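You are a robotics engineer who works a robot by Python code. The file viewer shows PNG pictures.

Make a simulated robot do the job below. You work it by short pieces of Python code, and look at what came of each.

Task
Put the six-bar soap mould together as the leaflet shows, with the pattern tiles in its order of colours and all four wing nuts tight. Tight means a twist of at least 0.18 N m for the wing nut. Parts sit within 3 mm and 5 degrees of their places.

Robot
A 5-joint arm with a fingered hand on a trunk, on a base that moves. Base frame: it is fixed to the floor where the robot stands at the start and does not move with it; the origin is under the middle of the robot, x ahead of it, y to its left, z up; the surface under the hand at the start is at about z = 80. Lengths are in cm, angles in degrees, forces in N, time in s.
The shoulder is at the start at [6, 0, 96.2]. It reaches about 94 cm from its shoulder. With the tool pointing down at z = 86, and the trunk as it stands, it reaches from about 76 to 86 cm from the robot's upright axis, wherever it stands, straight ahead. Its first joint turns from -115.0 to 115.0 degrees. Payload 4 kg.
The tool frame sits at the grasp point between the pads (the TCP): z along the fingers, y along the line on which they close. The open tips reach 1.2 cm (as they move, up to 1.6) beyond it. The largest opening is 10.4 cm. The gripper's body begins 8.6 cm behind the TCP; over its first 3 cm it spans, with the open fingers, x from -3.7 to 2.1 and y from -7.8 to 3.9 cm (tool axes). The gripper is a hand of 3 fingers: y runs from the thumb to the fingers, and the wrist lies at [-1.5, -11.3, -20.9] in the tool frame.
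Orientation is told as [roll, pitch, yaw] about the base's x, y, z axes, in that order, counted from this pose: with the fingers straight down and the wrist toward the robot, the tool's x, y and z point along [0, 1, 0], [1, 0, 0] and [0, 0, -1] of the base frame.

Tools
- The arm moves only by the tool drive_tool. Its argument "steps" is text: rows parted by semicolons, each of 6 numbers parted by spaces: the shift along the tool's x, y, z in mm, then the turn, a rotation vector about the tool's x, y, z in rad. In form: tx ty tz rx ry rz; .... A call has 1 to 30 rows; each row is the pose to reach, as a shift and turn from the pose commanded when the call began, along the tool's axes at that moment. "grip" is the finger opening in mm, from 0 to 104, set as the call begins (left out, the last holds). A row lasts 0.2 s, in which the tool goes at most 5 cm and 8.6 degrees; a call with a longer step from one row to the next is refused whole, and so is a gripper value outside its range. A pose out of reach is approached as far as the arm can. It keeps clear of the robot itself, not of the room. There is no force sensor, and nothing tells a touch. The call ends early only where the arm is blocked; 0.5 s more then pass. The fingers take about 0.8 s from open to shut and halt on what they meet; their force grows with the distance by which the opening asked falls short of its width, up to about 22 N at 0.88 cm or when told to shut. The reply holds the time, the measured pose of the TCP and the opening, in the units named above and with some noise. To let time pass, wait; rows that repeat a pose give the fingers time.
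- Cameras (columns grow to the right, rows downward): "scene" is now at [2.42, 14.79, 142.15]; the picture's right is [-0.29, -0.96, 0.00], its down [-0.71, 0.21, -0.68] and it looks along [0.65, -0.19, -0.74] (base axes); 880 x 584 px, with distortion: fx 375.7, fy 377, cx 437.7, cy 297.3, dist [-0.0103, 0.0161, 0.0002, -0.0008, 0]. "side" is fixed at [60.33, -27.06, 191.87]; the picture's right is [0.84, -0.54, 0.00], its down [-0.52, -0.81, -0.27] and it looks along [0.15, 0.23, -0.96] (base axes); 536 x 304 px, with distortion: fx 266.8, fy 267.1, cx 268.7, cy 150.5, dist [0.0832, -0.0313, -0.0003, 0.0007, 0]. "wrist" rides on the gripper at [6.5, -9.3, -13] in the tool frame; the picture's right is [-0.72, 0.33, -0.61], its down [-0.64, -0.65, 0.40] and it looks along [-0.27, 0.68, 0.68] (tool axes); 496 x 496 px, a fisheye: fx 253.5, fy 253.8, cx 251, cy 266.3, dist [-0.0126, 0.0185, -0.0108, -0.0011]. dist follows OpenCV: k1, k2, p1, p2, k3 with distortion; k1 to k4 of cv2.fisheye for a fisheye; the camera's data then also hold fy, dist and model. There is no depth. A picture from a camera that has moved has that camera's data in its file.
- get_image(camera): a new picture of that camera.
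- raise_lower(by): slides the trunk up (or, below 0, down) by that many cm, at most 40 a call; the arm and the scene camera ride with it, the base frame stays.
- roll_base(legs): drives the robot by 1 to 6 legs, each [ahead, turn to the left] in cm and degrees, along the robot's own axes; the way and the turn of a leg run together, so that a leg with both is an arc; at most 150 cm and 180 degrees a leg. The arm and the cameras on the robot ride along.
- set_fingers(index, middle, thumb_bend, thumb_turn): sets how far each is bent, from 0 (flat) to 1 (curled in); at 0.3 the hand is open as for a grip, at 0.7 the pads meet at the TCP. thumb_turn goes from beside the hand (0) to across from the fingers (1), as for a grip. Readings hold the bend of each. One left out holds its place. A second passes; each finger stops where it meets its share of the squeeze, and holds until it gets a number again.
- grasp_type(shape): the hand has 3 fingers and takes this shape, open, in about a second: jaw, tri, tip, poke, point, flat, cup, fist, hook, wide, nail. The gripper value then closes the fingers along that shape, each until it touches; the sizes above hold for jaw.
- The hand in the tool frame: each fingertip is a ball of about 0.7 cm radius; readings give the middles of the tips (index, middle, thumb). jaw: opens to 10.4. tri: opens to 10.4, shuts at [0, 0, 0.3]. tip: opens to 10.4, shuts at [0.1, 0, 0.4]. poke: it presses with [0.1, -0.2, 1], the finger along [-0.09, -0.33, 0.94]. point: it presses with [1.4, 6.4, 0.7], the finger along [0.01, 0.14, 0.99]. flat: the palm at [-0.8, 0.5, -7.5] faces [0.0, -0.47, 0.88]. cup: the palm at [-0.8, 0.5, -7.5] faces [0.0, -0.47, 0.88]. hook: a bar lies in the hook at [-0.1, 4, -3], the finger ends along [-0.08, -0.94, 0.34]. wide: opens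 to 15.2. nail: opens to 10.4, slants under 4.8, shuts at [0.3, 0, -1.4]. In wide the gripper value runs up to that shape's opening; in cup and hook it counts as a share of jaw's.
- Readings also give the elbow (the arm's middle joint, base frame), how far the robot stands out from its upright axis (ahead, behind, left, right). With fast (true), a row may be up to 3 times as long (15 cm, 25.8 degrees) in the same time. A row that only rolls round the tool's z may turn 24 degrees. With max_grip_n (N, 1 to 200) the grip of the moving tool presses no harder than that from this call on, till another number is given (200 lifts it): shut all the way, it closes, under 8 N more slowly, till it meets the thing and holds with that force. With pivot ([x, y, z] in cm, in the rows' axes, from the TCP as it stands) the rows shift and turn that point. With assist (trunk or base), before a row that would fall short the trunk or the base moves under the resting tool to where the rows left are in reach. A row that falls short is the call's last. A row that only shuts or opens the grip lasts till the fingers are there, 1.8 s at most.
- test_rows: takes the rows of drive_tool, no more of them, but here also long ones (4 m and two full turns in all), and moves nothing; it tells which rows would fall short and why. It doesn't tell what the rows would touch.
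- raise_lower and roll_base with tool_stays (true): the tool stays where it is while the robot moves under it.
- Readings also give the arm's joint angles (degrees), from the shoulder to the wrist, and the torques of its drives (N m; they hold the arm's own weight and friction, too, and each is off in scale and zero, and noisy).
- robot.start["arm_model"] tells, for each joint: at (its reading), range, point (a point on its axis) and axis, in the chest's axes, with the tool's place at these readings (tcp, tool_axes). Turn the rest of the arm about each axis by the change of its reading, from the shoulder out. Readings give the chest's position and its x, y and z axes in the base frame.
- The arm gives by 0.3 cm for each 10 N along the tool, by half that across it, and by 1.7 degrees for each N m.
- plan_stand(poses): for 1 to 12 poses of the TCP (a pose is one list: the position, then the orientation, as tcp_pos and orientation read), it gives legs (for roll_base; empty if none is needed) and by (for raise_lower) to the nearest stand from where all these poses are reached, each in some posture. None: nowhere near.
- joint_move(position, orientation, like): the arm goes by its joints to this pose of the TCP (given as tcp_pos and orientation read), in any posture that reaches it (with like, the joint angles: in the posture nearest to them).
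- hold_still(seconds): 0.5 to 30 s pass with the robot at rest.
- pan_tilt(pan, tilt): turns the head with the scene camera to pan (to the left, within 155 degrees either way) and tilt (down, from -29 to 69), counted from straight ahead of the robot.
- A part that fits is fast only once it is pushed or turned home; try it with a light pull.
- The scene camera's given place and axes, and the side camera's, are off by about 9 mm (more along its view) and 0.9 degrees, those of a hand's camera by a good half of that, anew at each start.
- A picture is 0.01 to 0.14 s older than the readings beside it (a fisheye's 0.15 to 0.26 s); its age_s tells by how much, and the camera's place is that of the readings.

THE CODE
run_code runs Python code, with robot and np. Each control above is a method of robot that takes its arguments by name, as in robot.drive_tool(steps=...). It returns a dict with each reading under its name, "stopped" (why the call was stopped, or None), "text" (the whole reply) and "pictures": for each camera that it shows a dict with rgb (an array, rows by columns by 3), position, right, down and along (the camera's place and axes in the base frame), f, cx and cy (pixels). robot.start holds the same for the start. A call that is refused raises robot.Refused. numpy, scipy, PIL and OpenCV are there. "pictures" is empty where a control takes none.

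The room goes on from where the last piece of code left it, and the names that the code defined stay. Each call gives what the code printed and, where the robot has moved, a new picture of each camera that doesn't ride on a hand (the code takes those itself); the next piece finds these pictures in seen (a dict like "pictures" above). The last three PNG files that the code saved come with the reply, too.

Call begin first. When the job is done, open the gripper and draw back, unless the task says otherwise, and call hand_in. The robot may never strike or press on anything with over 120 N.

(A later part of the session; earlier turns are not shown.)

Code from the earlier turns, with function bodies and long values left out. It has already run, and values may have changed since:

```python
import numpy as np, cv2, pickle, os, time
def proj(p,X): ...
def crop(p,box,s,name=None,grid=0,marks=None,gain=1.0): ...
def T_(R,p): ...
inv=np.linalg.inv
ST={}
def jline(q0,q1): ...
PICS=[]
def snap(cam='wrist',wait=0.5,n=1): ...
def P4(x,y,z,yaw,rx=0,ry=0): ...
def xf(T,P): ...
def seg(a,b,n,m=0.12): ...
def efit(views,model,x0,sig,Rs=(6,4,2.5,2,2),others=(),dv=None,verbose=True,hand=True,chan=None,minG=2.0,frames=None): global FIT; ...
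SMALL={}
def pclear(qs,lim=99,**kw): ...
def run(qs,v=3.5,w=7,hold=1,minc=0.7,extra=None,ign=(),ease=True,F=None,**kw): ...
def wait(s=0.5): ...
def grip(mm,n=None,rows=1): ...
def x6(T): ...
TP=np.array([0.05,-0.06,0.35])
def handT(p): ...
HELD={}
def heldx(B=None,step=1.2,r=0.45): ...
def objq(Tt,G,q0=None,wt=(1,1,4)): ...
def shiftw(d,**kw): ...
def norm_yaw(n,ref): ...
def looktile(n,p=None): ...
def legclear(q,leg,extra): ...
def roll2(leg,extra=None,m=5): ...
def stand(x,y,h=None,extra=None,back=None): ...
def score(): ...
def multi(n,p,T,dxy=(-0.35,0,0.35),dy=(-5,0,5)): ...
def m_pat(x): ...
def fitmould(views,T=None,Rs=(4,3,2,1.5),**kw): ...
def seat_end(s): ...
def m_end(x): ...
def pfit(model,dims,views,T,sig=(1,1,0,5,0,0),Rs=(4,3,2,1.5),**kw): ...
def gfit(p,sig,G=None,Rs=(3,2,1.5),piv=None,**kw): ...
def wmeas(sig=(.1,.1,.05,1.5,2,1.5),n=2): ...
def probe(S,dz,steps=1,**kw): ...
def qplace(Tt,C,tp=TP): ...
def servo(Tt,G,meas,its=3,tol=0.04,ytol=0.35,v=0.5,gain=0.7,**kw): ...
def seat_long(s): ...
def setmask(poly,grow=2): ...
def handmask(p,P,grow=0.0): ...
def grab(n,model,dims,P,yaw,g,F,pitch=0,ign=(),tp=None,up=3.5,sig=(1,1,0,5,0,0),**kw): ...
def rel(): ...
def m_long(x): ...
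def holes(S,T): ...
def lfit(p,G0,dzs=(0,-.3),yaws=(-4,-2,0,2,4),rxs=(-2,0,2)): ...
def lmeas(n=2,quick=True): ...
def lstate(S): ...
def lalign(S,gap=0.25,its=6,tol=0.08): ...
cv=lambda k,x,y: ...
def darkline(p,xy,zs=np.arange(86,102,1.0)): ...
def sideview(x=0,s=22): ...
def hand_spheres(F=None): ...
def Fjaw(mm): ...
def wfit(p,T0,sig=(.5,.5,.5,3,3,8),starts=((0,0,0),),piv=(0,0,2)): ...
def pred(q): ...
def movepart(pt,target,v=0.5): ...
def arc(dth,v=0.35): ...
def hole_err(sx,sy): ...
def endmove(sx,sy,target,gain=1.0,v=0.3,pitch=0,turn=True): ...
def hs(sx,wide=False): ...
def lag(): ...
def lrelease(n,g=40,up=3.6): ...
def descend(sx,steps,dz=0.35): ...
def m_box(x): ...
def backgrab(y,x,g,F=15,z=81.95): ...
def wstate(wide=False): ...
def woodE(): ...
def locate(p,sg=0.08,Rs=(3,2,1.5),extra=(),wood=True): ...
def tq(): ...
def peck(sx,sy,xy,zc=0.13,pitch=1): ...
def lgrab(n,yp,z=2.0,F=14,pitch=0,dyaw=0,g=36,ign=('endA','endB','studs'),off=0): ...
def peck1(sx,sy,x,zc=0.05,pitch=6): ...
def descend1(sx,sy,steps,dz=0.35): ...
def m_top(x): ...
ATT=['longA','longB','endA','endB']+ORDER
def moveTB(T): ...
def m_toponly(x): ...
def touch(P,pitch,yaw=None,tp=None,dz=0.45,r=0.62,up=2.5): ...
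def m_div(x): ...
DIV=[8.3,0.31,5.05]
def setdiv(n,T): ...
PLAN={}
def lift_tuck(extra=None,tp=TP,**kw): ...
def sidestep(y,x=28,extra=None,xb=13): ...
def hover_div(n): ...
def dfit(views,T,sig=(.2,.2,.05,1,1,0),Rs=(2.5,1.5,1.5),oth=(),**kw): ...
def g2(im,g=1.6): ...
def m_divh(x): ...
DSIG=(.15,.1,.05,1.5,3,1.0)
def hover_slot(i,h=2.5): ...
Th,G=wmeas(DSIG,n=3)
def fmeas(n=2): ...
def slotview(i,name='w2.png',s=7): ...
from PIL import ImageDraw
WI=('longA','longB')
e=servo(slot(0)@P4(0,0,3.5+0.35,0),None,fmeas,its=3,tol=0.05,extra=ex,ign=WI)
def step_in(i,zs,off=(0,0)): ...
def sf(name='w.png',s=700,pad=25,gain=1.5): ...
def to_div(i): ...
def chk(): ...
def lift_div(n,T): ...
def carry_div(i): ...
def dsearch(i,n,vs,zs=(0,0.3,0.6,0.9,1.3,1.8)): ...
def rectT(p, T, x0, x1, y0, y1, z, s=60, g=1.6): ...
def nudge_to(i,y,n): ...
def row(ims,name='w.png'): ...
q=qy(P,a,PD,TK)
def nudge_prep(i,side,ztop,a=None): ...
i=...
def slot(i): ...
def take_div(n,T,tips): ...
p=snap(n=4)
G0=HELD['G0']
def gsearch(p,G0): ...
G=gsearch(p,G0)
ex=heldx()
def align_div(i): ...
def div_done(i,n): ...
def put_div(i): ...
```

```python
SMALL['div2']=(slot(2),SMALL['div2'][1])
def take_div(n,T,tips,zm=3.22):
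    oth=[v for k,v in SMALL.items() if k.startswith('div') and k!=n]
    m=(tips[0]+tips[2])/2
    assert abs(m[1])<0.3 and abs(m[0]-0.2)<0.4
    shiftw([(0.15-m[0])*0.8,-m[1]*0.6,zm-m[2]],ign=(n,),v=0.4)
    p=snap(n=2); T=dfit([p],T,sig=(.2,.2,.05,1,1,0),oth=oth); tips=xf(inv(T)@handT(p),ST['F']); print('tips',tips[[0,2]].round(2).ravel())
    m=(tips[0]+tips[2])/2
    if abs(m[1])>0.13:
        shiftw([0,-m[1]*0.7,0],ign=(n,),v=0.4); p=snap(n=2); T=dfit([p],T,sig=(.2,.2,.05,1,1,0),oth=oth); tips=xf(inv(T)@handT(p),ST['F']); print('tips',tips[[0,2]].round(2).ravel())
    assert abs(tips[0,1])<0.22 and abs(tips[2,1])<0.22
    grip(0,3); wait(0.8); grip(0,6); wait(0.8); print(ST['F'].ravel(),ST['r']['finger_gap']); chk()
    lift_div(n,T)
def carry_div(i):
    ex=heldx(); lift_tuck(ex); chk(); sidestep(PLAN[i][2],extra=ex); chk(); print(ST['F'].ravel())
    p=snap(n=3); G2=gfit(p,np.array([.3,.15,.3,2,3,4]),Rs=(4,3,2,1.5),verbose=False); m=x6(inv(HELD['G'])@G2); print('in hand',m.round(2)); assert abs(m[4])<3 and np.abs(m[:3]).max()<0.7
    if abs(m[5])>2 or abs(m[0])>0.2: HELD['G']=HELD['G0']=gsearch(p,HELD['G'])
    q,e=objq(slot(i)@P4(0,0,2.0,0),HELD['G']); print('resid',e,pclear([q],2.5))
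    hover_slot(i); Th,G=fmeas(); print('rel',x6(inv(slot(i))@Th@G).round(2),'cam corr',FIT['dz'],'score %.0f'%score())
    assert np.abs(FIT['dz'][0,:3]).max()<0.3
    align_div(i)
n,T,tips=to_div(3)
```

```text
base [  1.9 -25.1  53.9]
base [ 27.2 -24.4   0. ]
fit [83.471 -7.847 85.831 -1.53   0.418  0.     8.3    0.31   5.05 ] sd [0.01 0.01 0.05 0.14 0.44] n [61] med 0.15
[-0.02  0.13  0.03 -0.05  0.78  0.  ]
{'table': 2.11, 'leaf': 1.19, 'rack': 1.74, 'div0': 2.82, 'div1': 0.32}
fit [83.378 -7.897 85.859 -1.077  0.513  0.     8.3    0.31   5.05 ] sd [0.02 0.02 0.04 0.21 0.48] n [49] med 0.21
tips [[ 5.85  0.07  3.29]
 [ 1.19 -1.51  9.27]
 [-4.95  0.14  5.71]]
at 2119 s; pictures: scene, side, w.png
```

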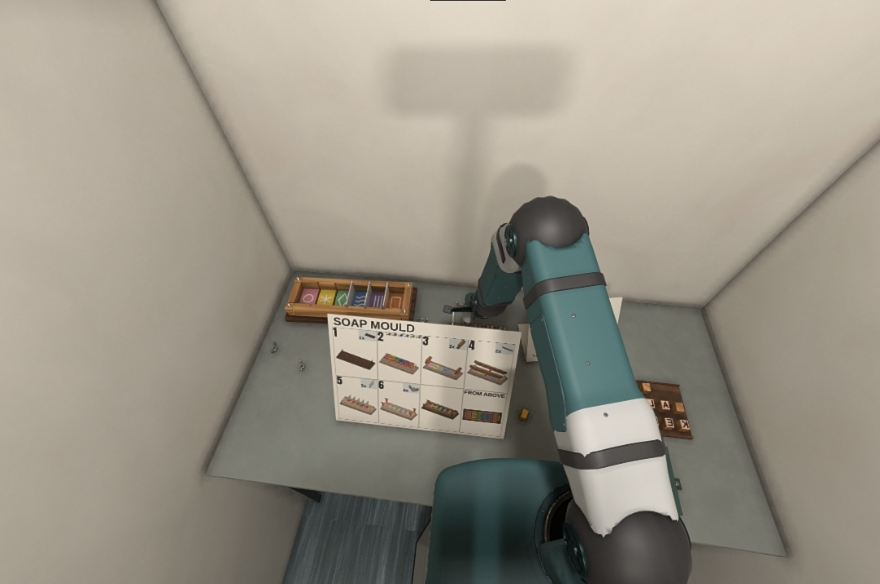

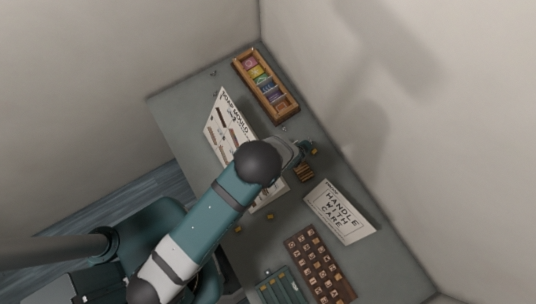

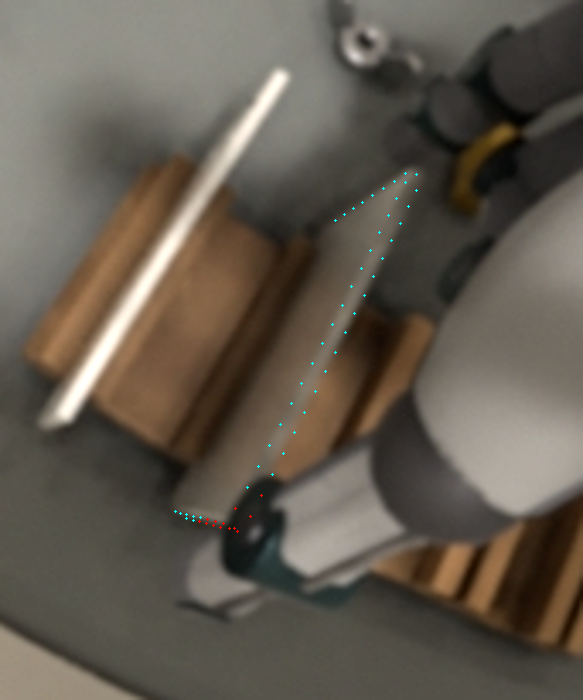

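```python
take_div(n,T,tips)
carry_div(3)
```

```text
fit [83.379 -7.832 85.86  -1.196  0.594  0.     8.3    0.31   5.05 ] sd [0.02 0.02 0.05 0.18 0.5 ] n [44] med 0.15
tips [ 5.45  0.03  1.92 -5.35  0.08  4.34]
[ 0.01  4.86  0.38 -0.86 -0.28 -5.86  0.03 -4.91  0.24] 8.46
centre [0.08 0.02 3.19]
fit [-0.035 -0.09  -0.009  0.016  0.033  0.084] sd [0.11 0.03 0.1  0.35 0.15 1.17] n [48] med 0.10
base [  1.6  10.6 -54.2]
base [27.5 11.1  0. ]
[-0.01  4.77  0.37 -0.89 -0.21 -5.95 -0.04 -4.91  0.34]
in hand [ 0.03  0.01 -0.05 -0.27 -0.09  2.24]
0 0 [ 0.03  0.01 -0.06 -0.26 -0.09  2.24] 36.1
0 3 [ 0.02  0.02 -0.   -0.49 -0.15  3.25] 36.5
0 6 [ 0.01  0.04  0.05 -0.7  -0.21  4.24] 37.3
-0.3 0 [-0.12  0.05  0.09  0.14 -0.18  1.05] 34.6
-0.3 3 [-0.2   0.07  0.2   0.2  -0.27  0.9 ] 35.9
-0.3 6 [-0.09  0.05  0.11 -0.39 -0.26  3.12] 35.6
fit [ 0.029  0.005  0.012 -0.101 -0.011  0.376] sd [0.13 0.06 0.21 0.47 0.26 1.67] n [51] med 0.10
resid [0.841 0.241 0.03 ] {'longA': 0.25, 'longB': 1.53}
rel [ 0.09 -0.01  5.98 -0.11  1.08  0.  ] cam corr [[ 0.048  0.03   0.016  0.093 -0.029 -0.013]] score 177
[0.841 0.241 0.03 ] {'longA': 2.94}
in hand [-0.   -0.01 -0.01  0.39  0.03 -0.27]
  err [ 0.09 -0.01  0.73  0.32  1.11 -0.27]
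  err [ 0.03 -0.    0.04  0.3   0.93  0.29]
in hand [-0.24  0.16 -0.02 -0.51  1.88  0.74] [-0.01  4.77  0.37 -0.89 -0.21 -5.95 -0.04 -4.91  0.34]
at 2161 s; pictures: scene, side, w.png, w2.png
```

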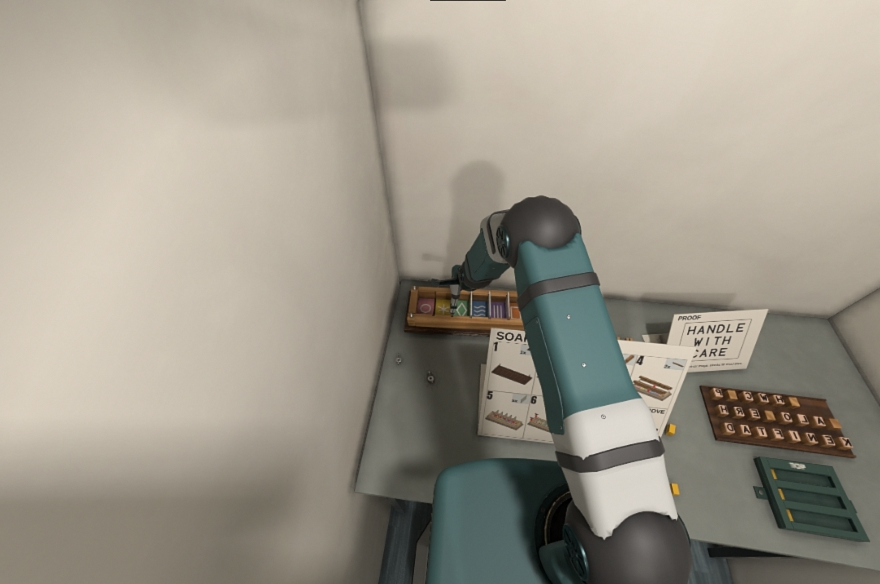

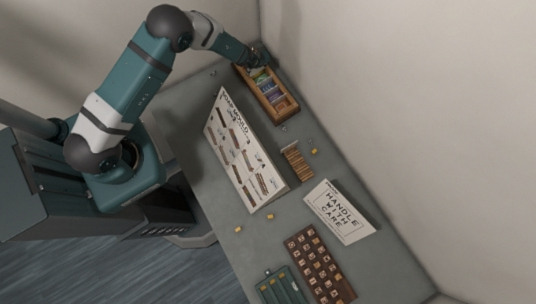

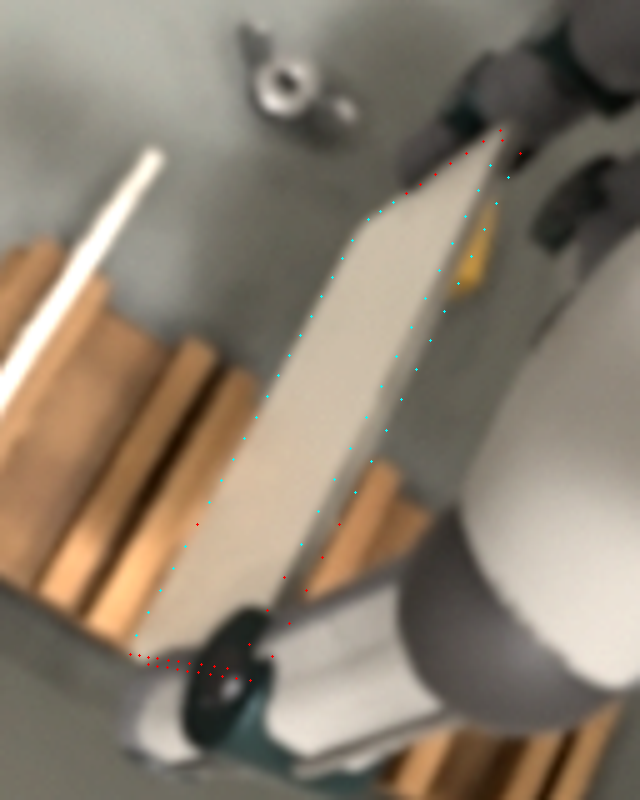

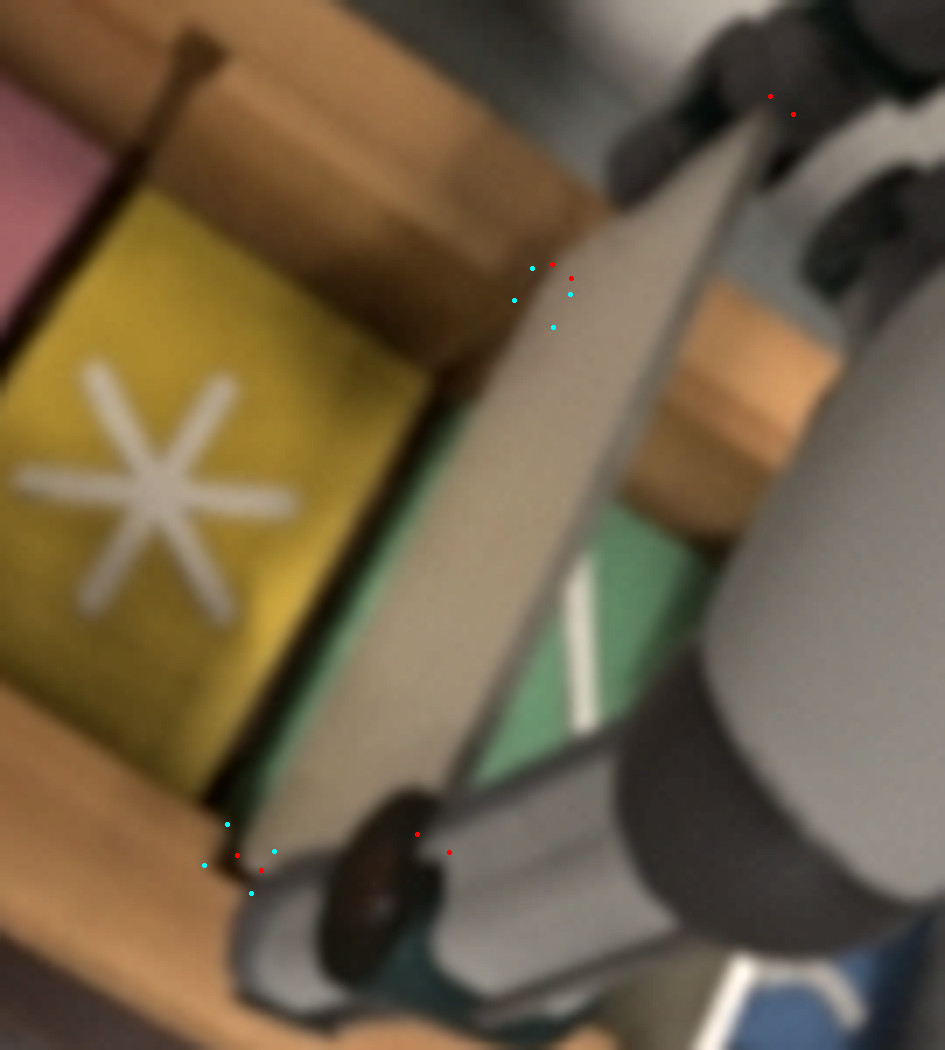

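```python
def m_divk(x):
    L,W,H=x[6:9]; E=[seg([-L/2+1.6,W/2,H],[L/2,W/2,H],18,.04),seg([-L/2+1.6,-W/2,H],[L/2-1,-W/2,H],12,.04),seg([-L/2,W/2,0],[L/2,W/2,0],22,.03),seg([L/2,W/2,0],[L/2,W/2,H],20,.05)]
    return P4(*x[:6]),[((-L/2,-W/2,0),(L/2,W/2,H))],np.vstack(E)
def gfitk(p,G,sig=(.2,.15,.3,2,3,4),Rs=(3,2,1.5),verbose=False):
    old=HELD['model']; HELD['model']=(m_divk,DIV)
    try: return gfit(p,np.array(sig),G=G,Rs=Rs,hand=False,verbose=verbose)
    finally: HELD['model']=old
Gc=HELD['G']
for p in PICS[-8:]:
    if abs(p['F'][0,1])<5.2:
        G=gfitk(p,Gc); print(p['id'],p['t'],x6(inv(Gc)@G).round(2),FIT['sd'][:6].round(2), 'tips',xf(inv(G),p['F'][[0,2]]).round(2).ravel())
sf(s=900,gain=1.8)
```

```text
493 2128.2 [ 0.09 -0.07 -0.06 -0.15 -0.14 -1.8 ] [0.15 0.05 0.16 0.33 0.32 1.07] tips [ 4.64  0.16  2.36 -4.97  0.12  4.08]
494 2132.1 [ 0.06 -0.03 -0.06 -0.35  0.25 -1.49] [0.15 0.05 0.17 0.26 0.21 0.87] tips [ 4.67  0.16  2.39 -4.99  0.17  4.05]
495 2151.8 [ 0.02 -0.   -0.03 -0.42 -0.02 -0.3 ] [0.15 0.05 0.17 0.27 0.21 0.91] tips [ 4.56  0.1   2.47 -5.03 -0.02  3.8 ]
496 2157.7 [-0.   -0.02 -0.07 -0.15  0.08  0.04] [0.15 0.05 0.17 0.33 0.21 1.08] tips [ 4.58  0.09  2.53 -5.02  0.02  3.81]
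497 2158.8 [ 0.01 -0.02 -0.07  0.09  0.1  -0.41] [0.15 0.05 0.17 0.29 0.21 0.96] tips [ 4.58  0.08  2.5  -5.    0.05  3.85]
498 2159.3 [ 0.02 -0.02 -0.06 -0.03  0.08 -0.39] [0.15 0.05 0.17 0.29 0.21 0.96] tips [ 4.57  0.09  2.5  -5.02  0.04  3.85]
499 2160.5 [-0.08  0.15  0.07 -1.97  1.3   3.41] [0.15 0.05 0.17 0.31 0.24 1.04] tips [ 4.5   0.13  2.67 -5.15 -0.23  3.39]
at 2161 s; pictures: w.png
```

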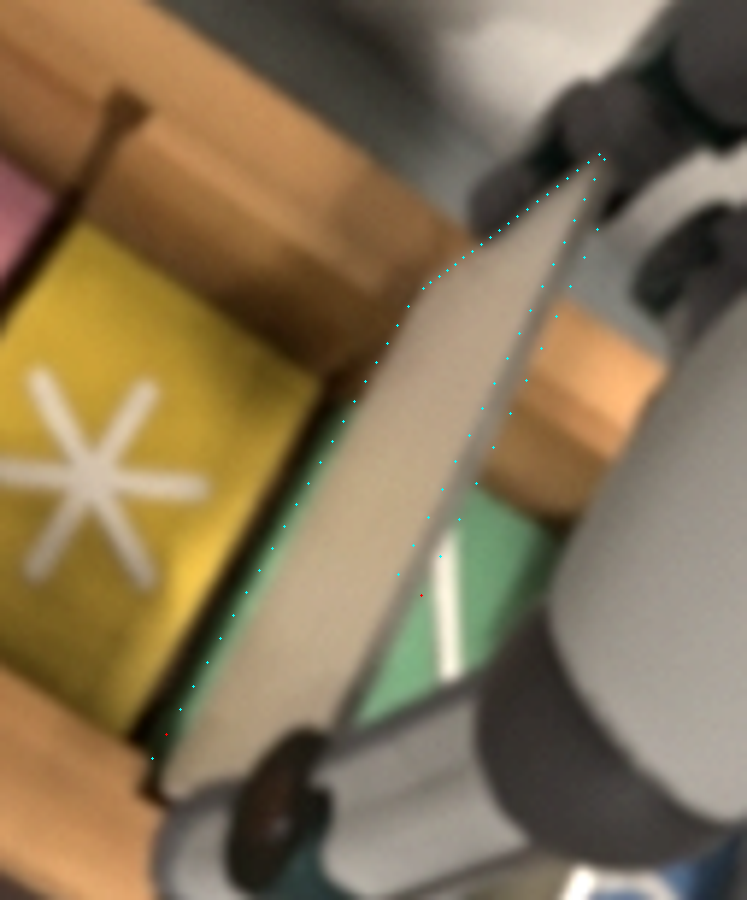

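```python
box=np.array([180,250,300,395]); ims=[]
def markG(p,G,s=5,box=box):
    im=g2(crop(p,box,s),1.7); d=ImageDraw.Draw(im)
    uv=(proj(p,xf(handT(p)@G,[[sx*4.15,sy*.155,z] for sx in(-1,1) for sy in(-1,1) for z in (0,5.05)]))-box[:2]+.5)*s
    for u,v in uv: d.ellipse([u-2,v-2,u+2,v+2],fill=(255,0,0))
    return im
for k in (493,494,498):
    ims.append(markG(PICS[k],Gc))
row(ims)
Tr=P4(83.379,-7.832,85.86-5.05,-1.196,0.594,0); Gr=inv(handT(PICS[492]))@Tr
print(x6(inv(Gc)@Gr).round(2), x6(inv(Gc)@inv(handT(PICS[493]))@Tr).round(2))
```

```text
[-0.02 -0.   -0.02  0.37  0.17 -4.49] [-0.01  0.01 -0.03  0.39  0.1  -4.43]
at 2161 s; pictures: w.png
```

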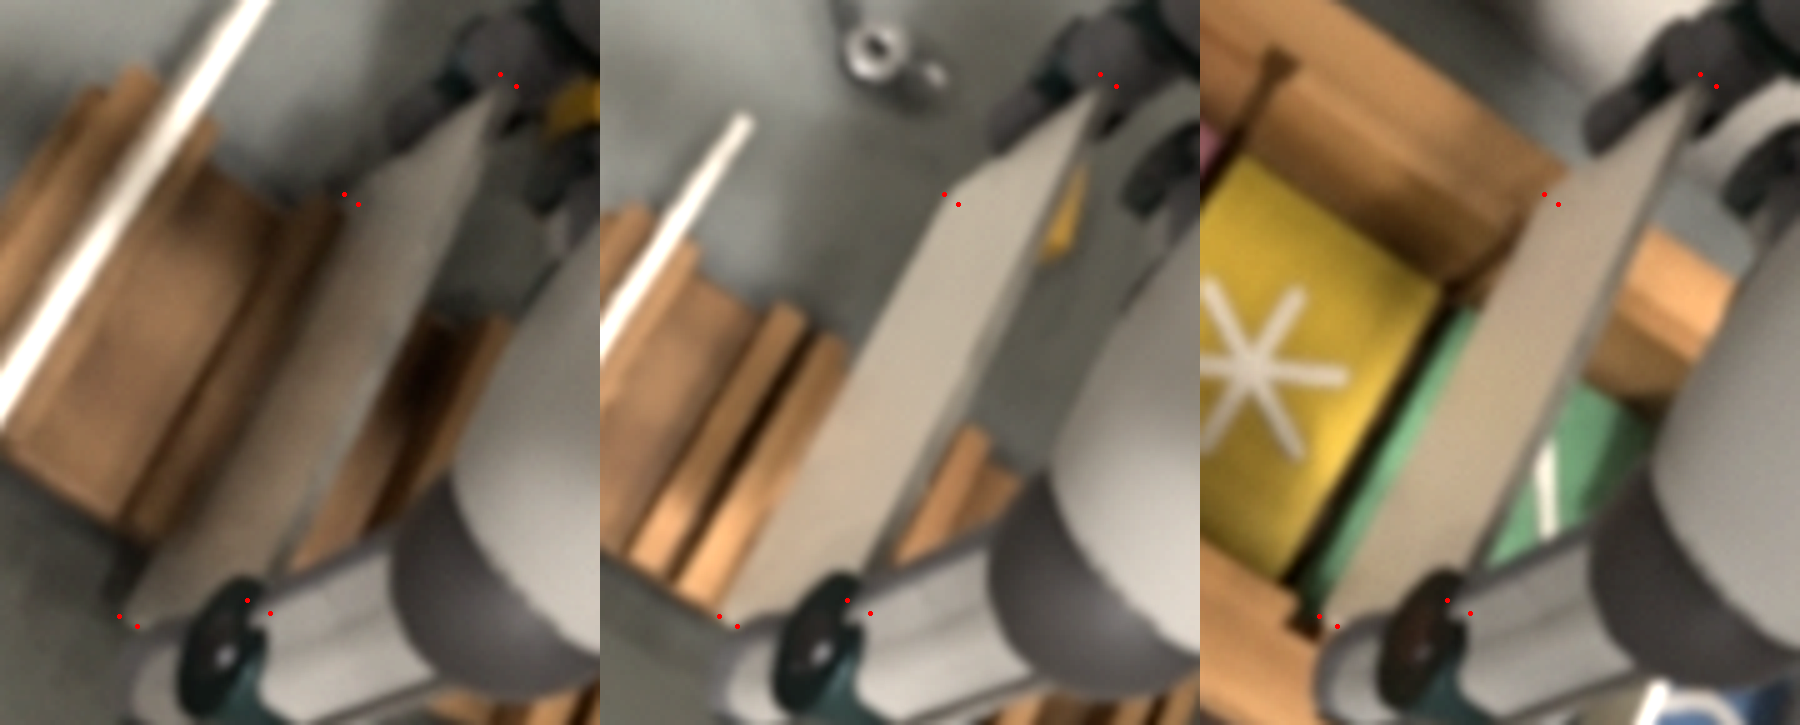

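```python
G=Gc@P4(0,0,-0.03,0.3,0.1,-3.3); HELD['piv']=xf(inv(G),TP)[0]
G=gfit(PICS[497],np.array([.08,.1,.03,1.5,2,0.3]),G=G); print(x6(inv(Gc)@G).round(2),xf(inv(G),ST['F'][[0,2]]).round(2).ravel())
HELD['G']=HELD['G0']=G; ex=heldx()
def align_div(i):
    ex=heldx(); G=HELD['G']
    q,e=objq(slot(i)@P4(0,0,3.5+1.0,0),G); print(e,pclear([q],3)); run(jline(ST['qc'],q),v=0.8,w=3,extra=ex,ign=WI)
    p=snap(n=3); Gm=gfit(p,np.array([.08,.1,.03,1.5,2,.4]),verbose=False); print('in hand',x6(inv(G)@Gm).round(2))
    e=servo(slot(i)@P4(0.03,0.02,3.5+0.45,0),None,fmeas,its=3,tol=0.07,extra=ex,ign=WI)
    print(ST['F'].ravel()); slotview(i)
align_div(3)
```

```text
fit [-0.071 -0.007 -0.003  0.537 -0.034  0.059] sd [0.04 0.01 0.03 0.16 0.14 0.29] n [52] med 0.17
[-0.07 -0.01 -0.04  0.84  0.04 -3.24] [ 4.78  0.01  2.23 -4.72  0.1   4.06]
[0.611 0.173 0.019] {'longA': 2.51}
in hand [-0.01 -0.   -0.    0.1  -0.04  0.02]
  err [ 0.08 -0.03  0.58  0.16  0.68  0.18]
  err [-0.02 -0.01  0.1   0.21  0.61  0.25]
[-0.01  4.77  0.37 -0.89 -0.21 -5.95 -0.04 -4.91  0.34]
at 2164 s; pictures: scene, side, w2.png
```

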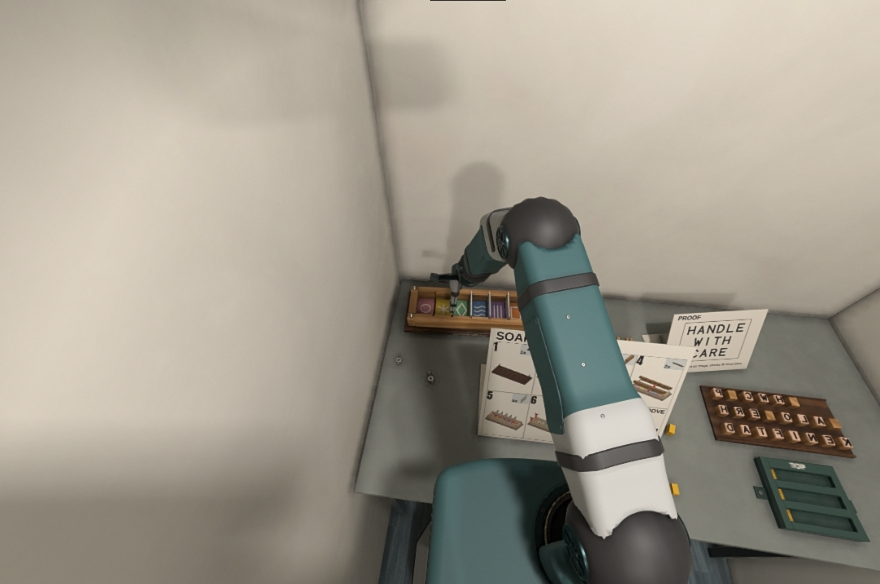

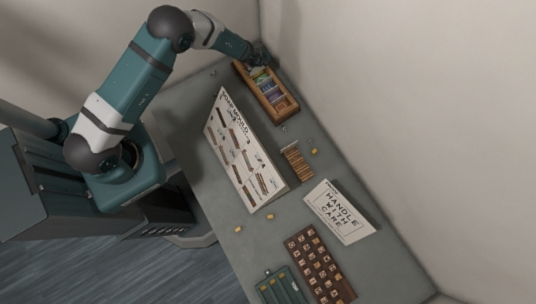

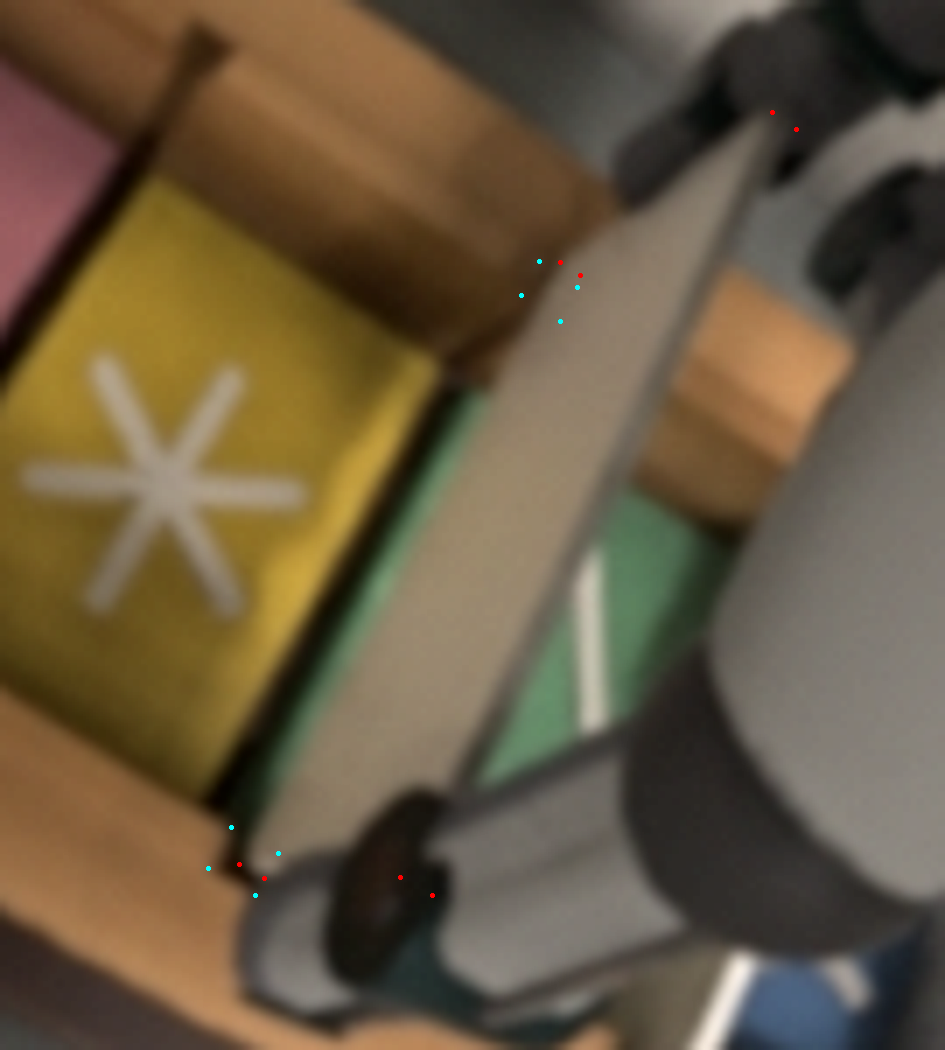

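```python
DSIG=(.1,.1,.1,1.5,3,1.0)
put_div(3)
```

```text
index at 2.233946514320227 stop 2.066053485679773
pos [0.01 0.01 4.05 0.21 0.61 0.25] in-hand [-0.14  0.16 -0.11 -0.63  2.13  1.43] lag [-0.01 -0.14  0.14] tq -23.6 gap 8.51
pos [ 0.03 -0.08  3.4   0.2   0.61  0.19] in-hand [-0.14  0.13 -0.06 -0.62  1.38  0.59] lag [ 0.08 -0.2  -0.02] tq -23.8 gap 8.52
pos [ 0.05 -0.04  2.97  0.18  0.67  0.19] in-hand [-0.06  0.02 -0.02 -0.23  0.27  0.21] lag [ 0.04 -0.04  0.  ] tq -24.0 gap 8.58
pos [0.05 0.07 2.72 0.21 0.65 0.24] in-hand [-0.05 -0.02 -0.03 -0.16 -0.16  0.33] lag [ 0.14 -0.15  0.13] tq -23.3 gap 8.58
pos [-0.04  0.    2.11  0.22  0.66 -0.04] in-hand [-0.1  -0.   -0.05 -0.29  0.1   0.67] lag [-0.03 -0.11  0.05] tq -22.4 gap 8.58
0 [-0.18 -0.03  0.09 -0.42 -0.79  1.37] 93
0.4 [-0.18 -0.07  0.13 -0.39 -1.29  1.  ] 95
0.8 [-0.07 -0.11  1.53 -0.36 -2.29  0.99] 91
1.3 [-0.06 -0.13  1.54 -0.37 -2.47  0.91] 91
1.8 [-0.05 -0.11  1.54 -0.31 -2.27  0.78] 90
fit [90.554 31.767 87.377  1.269 -1.602  0.669  8.3    0.31   5.05 ] sd [0.02 0.01 0.04 0.11 0.72 0.56] n [39, 47, 48] med 0.30
divider in slot [-0.16 -0.1   0.13 -0.36 -1.6   0.67]
at 2181 s; pictures: scene, side, w.png
```

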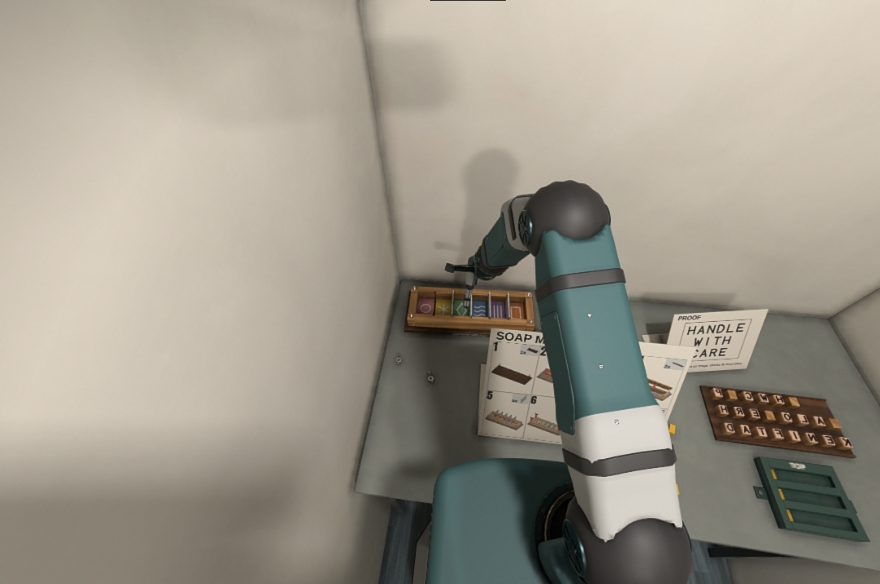

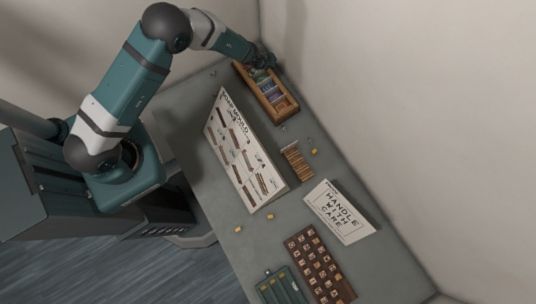

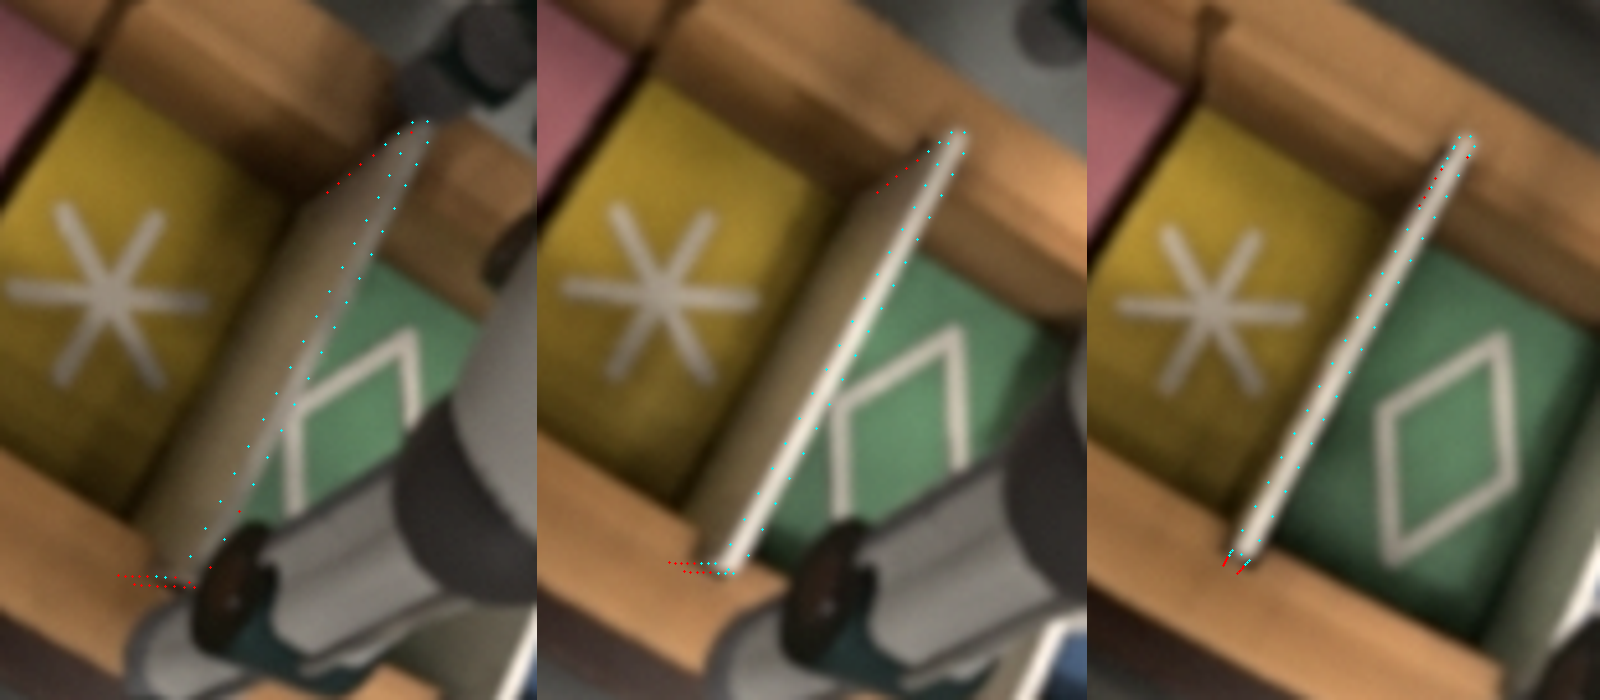

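```python
SMALL['div1']=(slot(3),SMALL['div1'][1])
n,T,tips=to_div(4)
```

```text
base [  1.5 -24.4  53.7]
base [ 27.8 -25.    0. ]
fit [83.615 -4.303 85.784 -1.604  0.461  0.     8.3    0.31   5.05 ] sd [0.01 0.01 0.05 0.15 0.43] n [61] med 0.17
[ 0.02  0.04  0.01 -0.09  0.28 -0.  ]
{'table': 2.19, 'leaf': 1.1, 'rack': 1.63, 'div0': 0.25}
fit [83.636 -4.32  85.793 -1.225  0.457  0.     8.3    0.31   5.05 ] sd [0.02 0.01 0.05 0.19 0.43] n [48] med 0.17
tips [[ 5.57 -0.09  3.32]
 [ 1.01 -1.96  9.21]
 [-5.03 -0.    5.61]]
at 2211 s; pictures: scene, side, w.png
```

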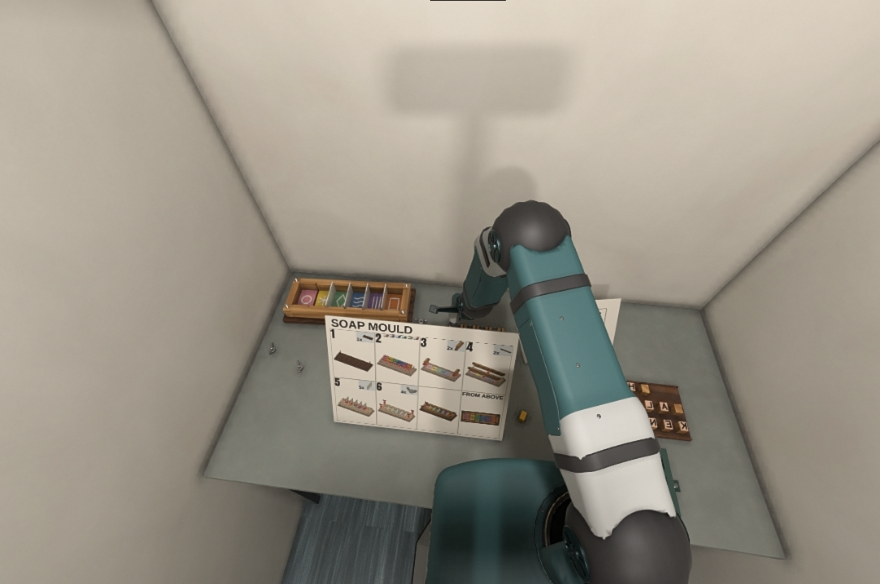

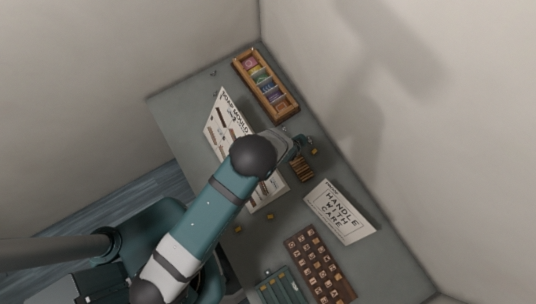

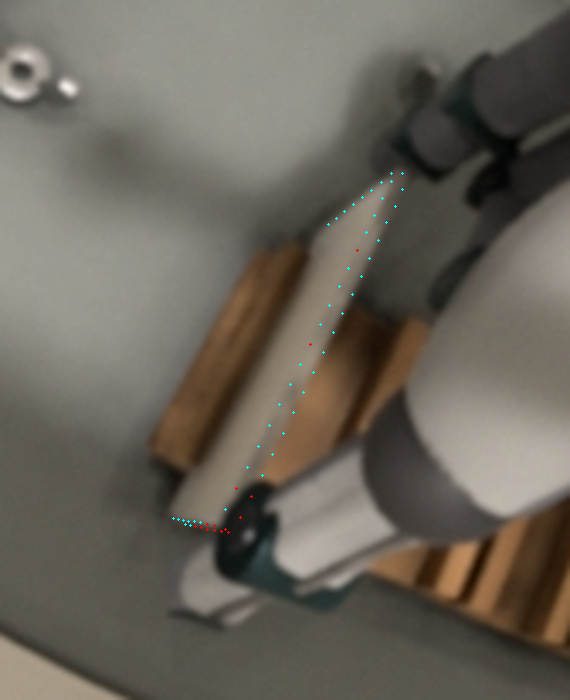

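```python
take_div(n,T,tips)
pl=PICS[-1]
i=4
ex=heldx(); lift_tuck(ex); chk(); sidestep(PLAN[i][2],extra=ex); chk(); print(ST['F'].ravel())
q,e=objq(slot(i)@P4(0,0,2.0,0),HELD['G']); print('resid',e,pclear([q],3.5))
hover_slot(i); Th,G=fmeas(3); print('rel',x6(inv(slot(i))@Th@G).round(2),'cam corr',FIT['dz'],'score %.0f'%score()); sf('w2.png',s=900)
row([markG(pl,G),markG(HELD['raw'],G)])
```

```text
fit [83.53  -4.267 85.802 -1.409  0.836  0.     8.3    0.31   5.05 ] sd [0.02 0.01 0.05 0.16 0.47] n [47] med 0.22
tips [ 5.41 -0.07  2.03 -5.29 -0.02  4.43]
[-0.04  4.75  0.54 -0.85 -0.16 -5.9  -0.1  -4.74  0.41] 9.08
Traceback (most recent call last):
  File "code221", line 1, in <module>
    take_div(n,T,tips)
    ~~~~~~~~^^^^^^^^^^
  File "code214", line 12, in take_div
    grip(0,3); wait(0.8); grip(0,6); wait(0.8); print(ST['F'].ravel(),ST['r']['finger_gap']); chk()
                                                                                              ~~~^^
  File "code199", line 2, in chk
    g=ST['r']['finger_gap']; assert 7.9<g<8.7,('gap',g)
                                    ^^^^^^^^^
AssertionError: ('gap', 9.08)
at 2217 s; pictures: scene, side
```

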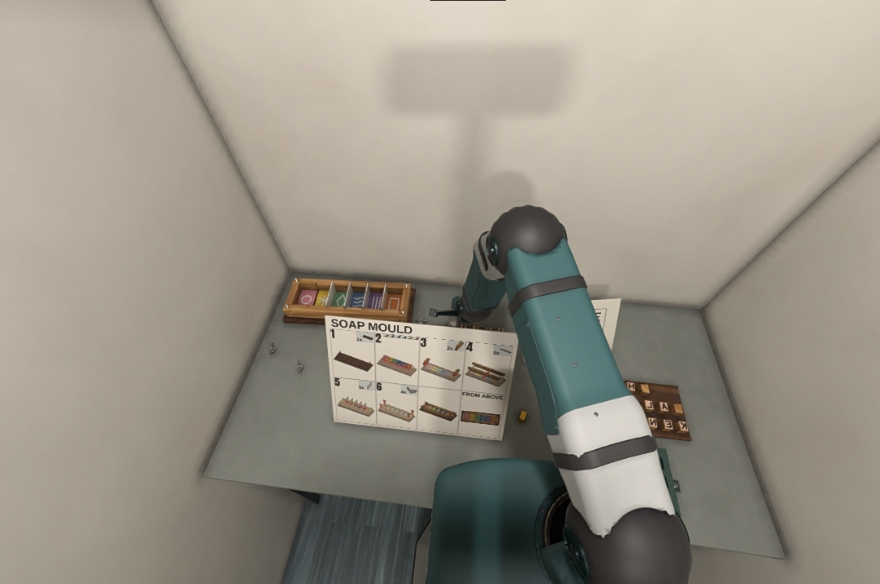

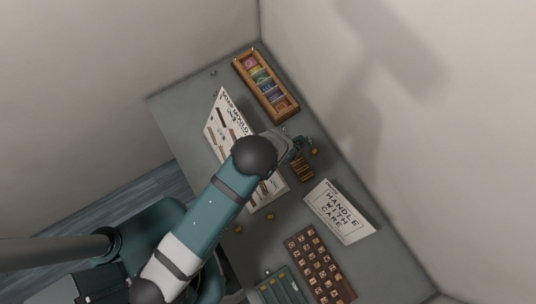

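```python
p=snap(n=3); print(ST['F'].ravel(),ST['r']['finger_gap']); print(ST['r']['text'])
T=P4(83.53,-4.267,85.802-5.05,-1.409,0.8,0)
box2=np.array([170,245,300,410])
row([markG(PICS[-2],inv(handT(PICS[-2]))@T,box=box2),markG(p,inv(handT(p))@T,box=box2)])
```

```text
[-0.04  4.75  0.54 -0.85 -0.16 -5.9  -0.1  -4.74  0.41] 9.08
time_s: 2217.3
tcp_pos: [83.8, -4.3, 84.22]
orientation: [11.8, 12.1, -1.8]
finger_gap: 9.08
shape: tip
bend: [0.37, 1.0, 0.36, 0.99]
fingertips: [[-0.04, 4.75, 0.54], [-0.85, -0.16, -5.9], [-0.1, -4.74, 0.41]]
joint angles: [-19.2, 66.1, 0.0, 98.2, 0.0, -11.3, 26.1]
joint torques: [-0.47, -22.21, -1.31, -4.25, 0.25, -0.44, 0.14]
elbow: [64.29, -14.34, 139.34]
trunk travel left (down, up): [-80.5, 18.5]
robot x, y, heading: [27.69, -25.12, 0.3]
stands out: [62.1, 28.6, 32.6, 32.6]
chest position: [27.76, -25.05, 129.19]
chest axes: [[1.0, 0.0003, 0.0], [-0.0003, 1.0, 0.0], [0.0, 0.0, 1.0]]
head pan, tilt: [5.0, 54.9]
at 2217 s; pictures: scene, side, w.png
```

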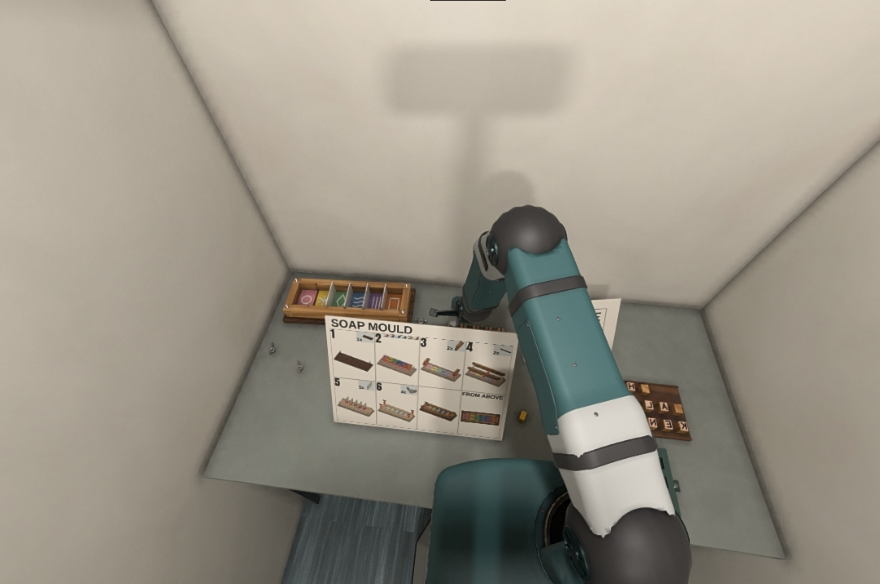

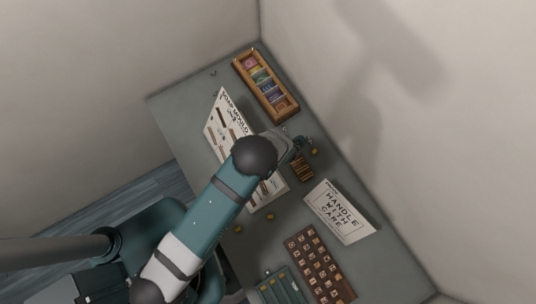

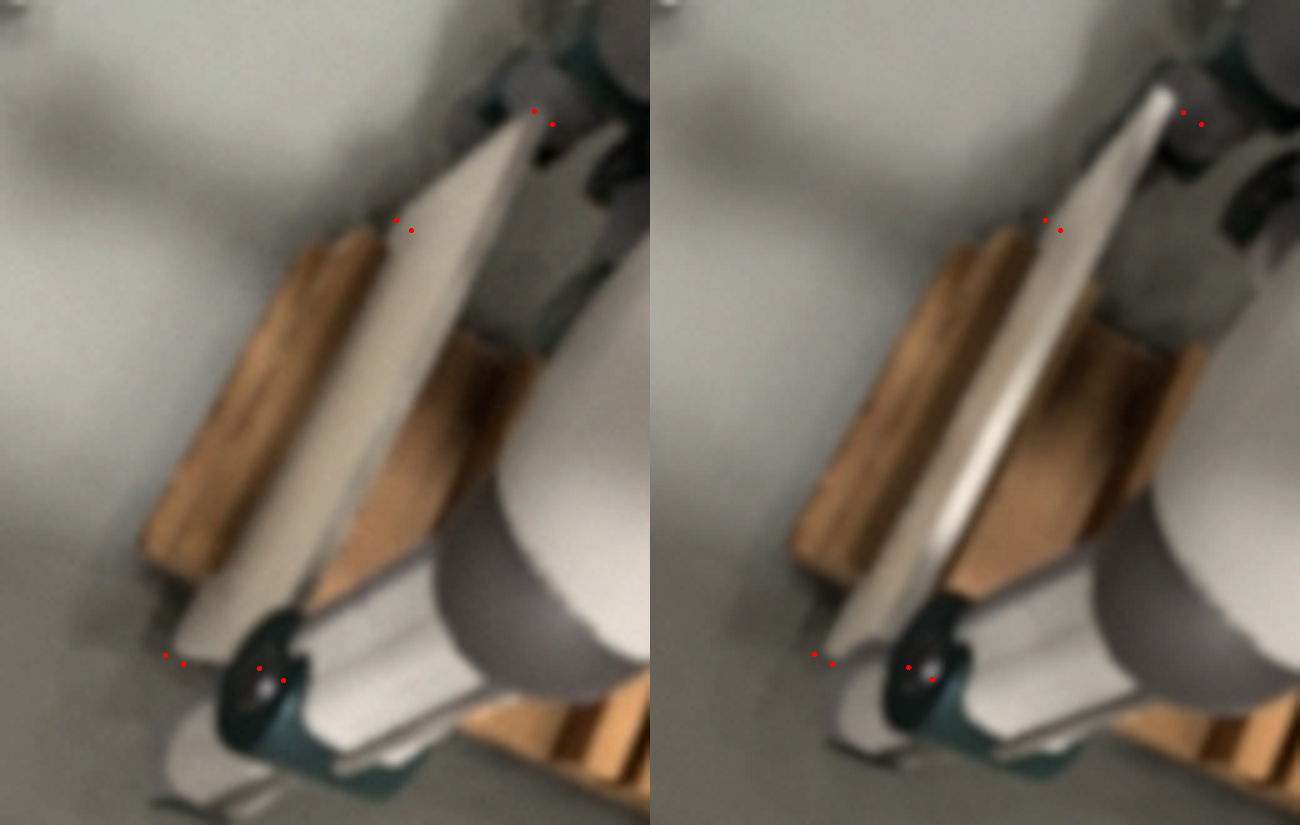

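```python
grip(98,rows=3); wait(0.8)
p=snap(n=3); best=None
for r0 in (0,-3,-6):
    T1=dfit([p],T@P4(0,0,0,0,r0,0),sig=(.2,.2,.05,1.5,2,0)); s=score(); print(r0,x6(T1).round(2),s)
    if best is None or s>best[0]: best=(s,T1)
T=dfit([p],best[1],sig=(.2,.2,.05,1.5,2,0)); tips=xf(inv(T)@handT(p),ST['F']); print('tips',tips.round(2)); sf(s=900,pad=50)
```

```text
fit [83.483 -4.194 85.797 -1.376 -0.503 -0.     8.3    0.31   5.05 ] sd [0.18 0.01 0.05 0.19 1.03] n [26] med 0.13
0 [83.48 -4.24 80.75 -1.38 -0.5   0.  ] 18.321362023367787
fit [83.606 -4.118 85.799 -2.923 -0.713  0.     8.3    0.31   5.05 ] sd [0.11 0.02 0.05 0.2  0.75] n [27] med 0.46
-3 [83.6  -4.18 80.75 -2.92 -0.71  0.  ] 12.411358592073192
fit [83.56  -3.891 85.778 -1.141 -5.752  0.     8.3    0.31   5.05 ] sd [0.15 0.01 0.05 0.16 0.57] n [35] med 0.20
-6 [83.55 -4.4  80.75 -1.14 -5.75  0.  ] 25.846813213238544
fit [83.579 -3.894 85.773 -1.141 -5.805  0.     8.3    0.31   5.05 ] sd [0.15 0.01 0.05 0.16 0.56] n [35] med 0.19
tips [[ 5.03 -0.13  2.01]
 [ 1.27 -2.95  8.78]
 [-4.61 -0.25  4.18]]
at 2222 s; pictures: scene, side, w.png
```

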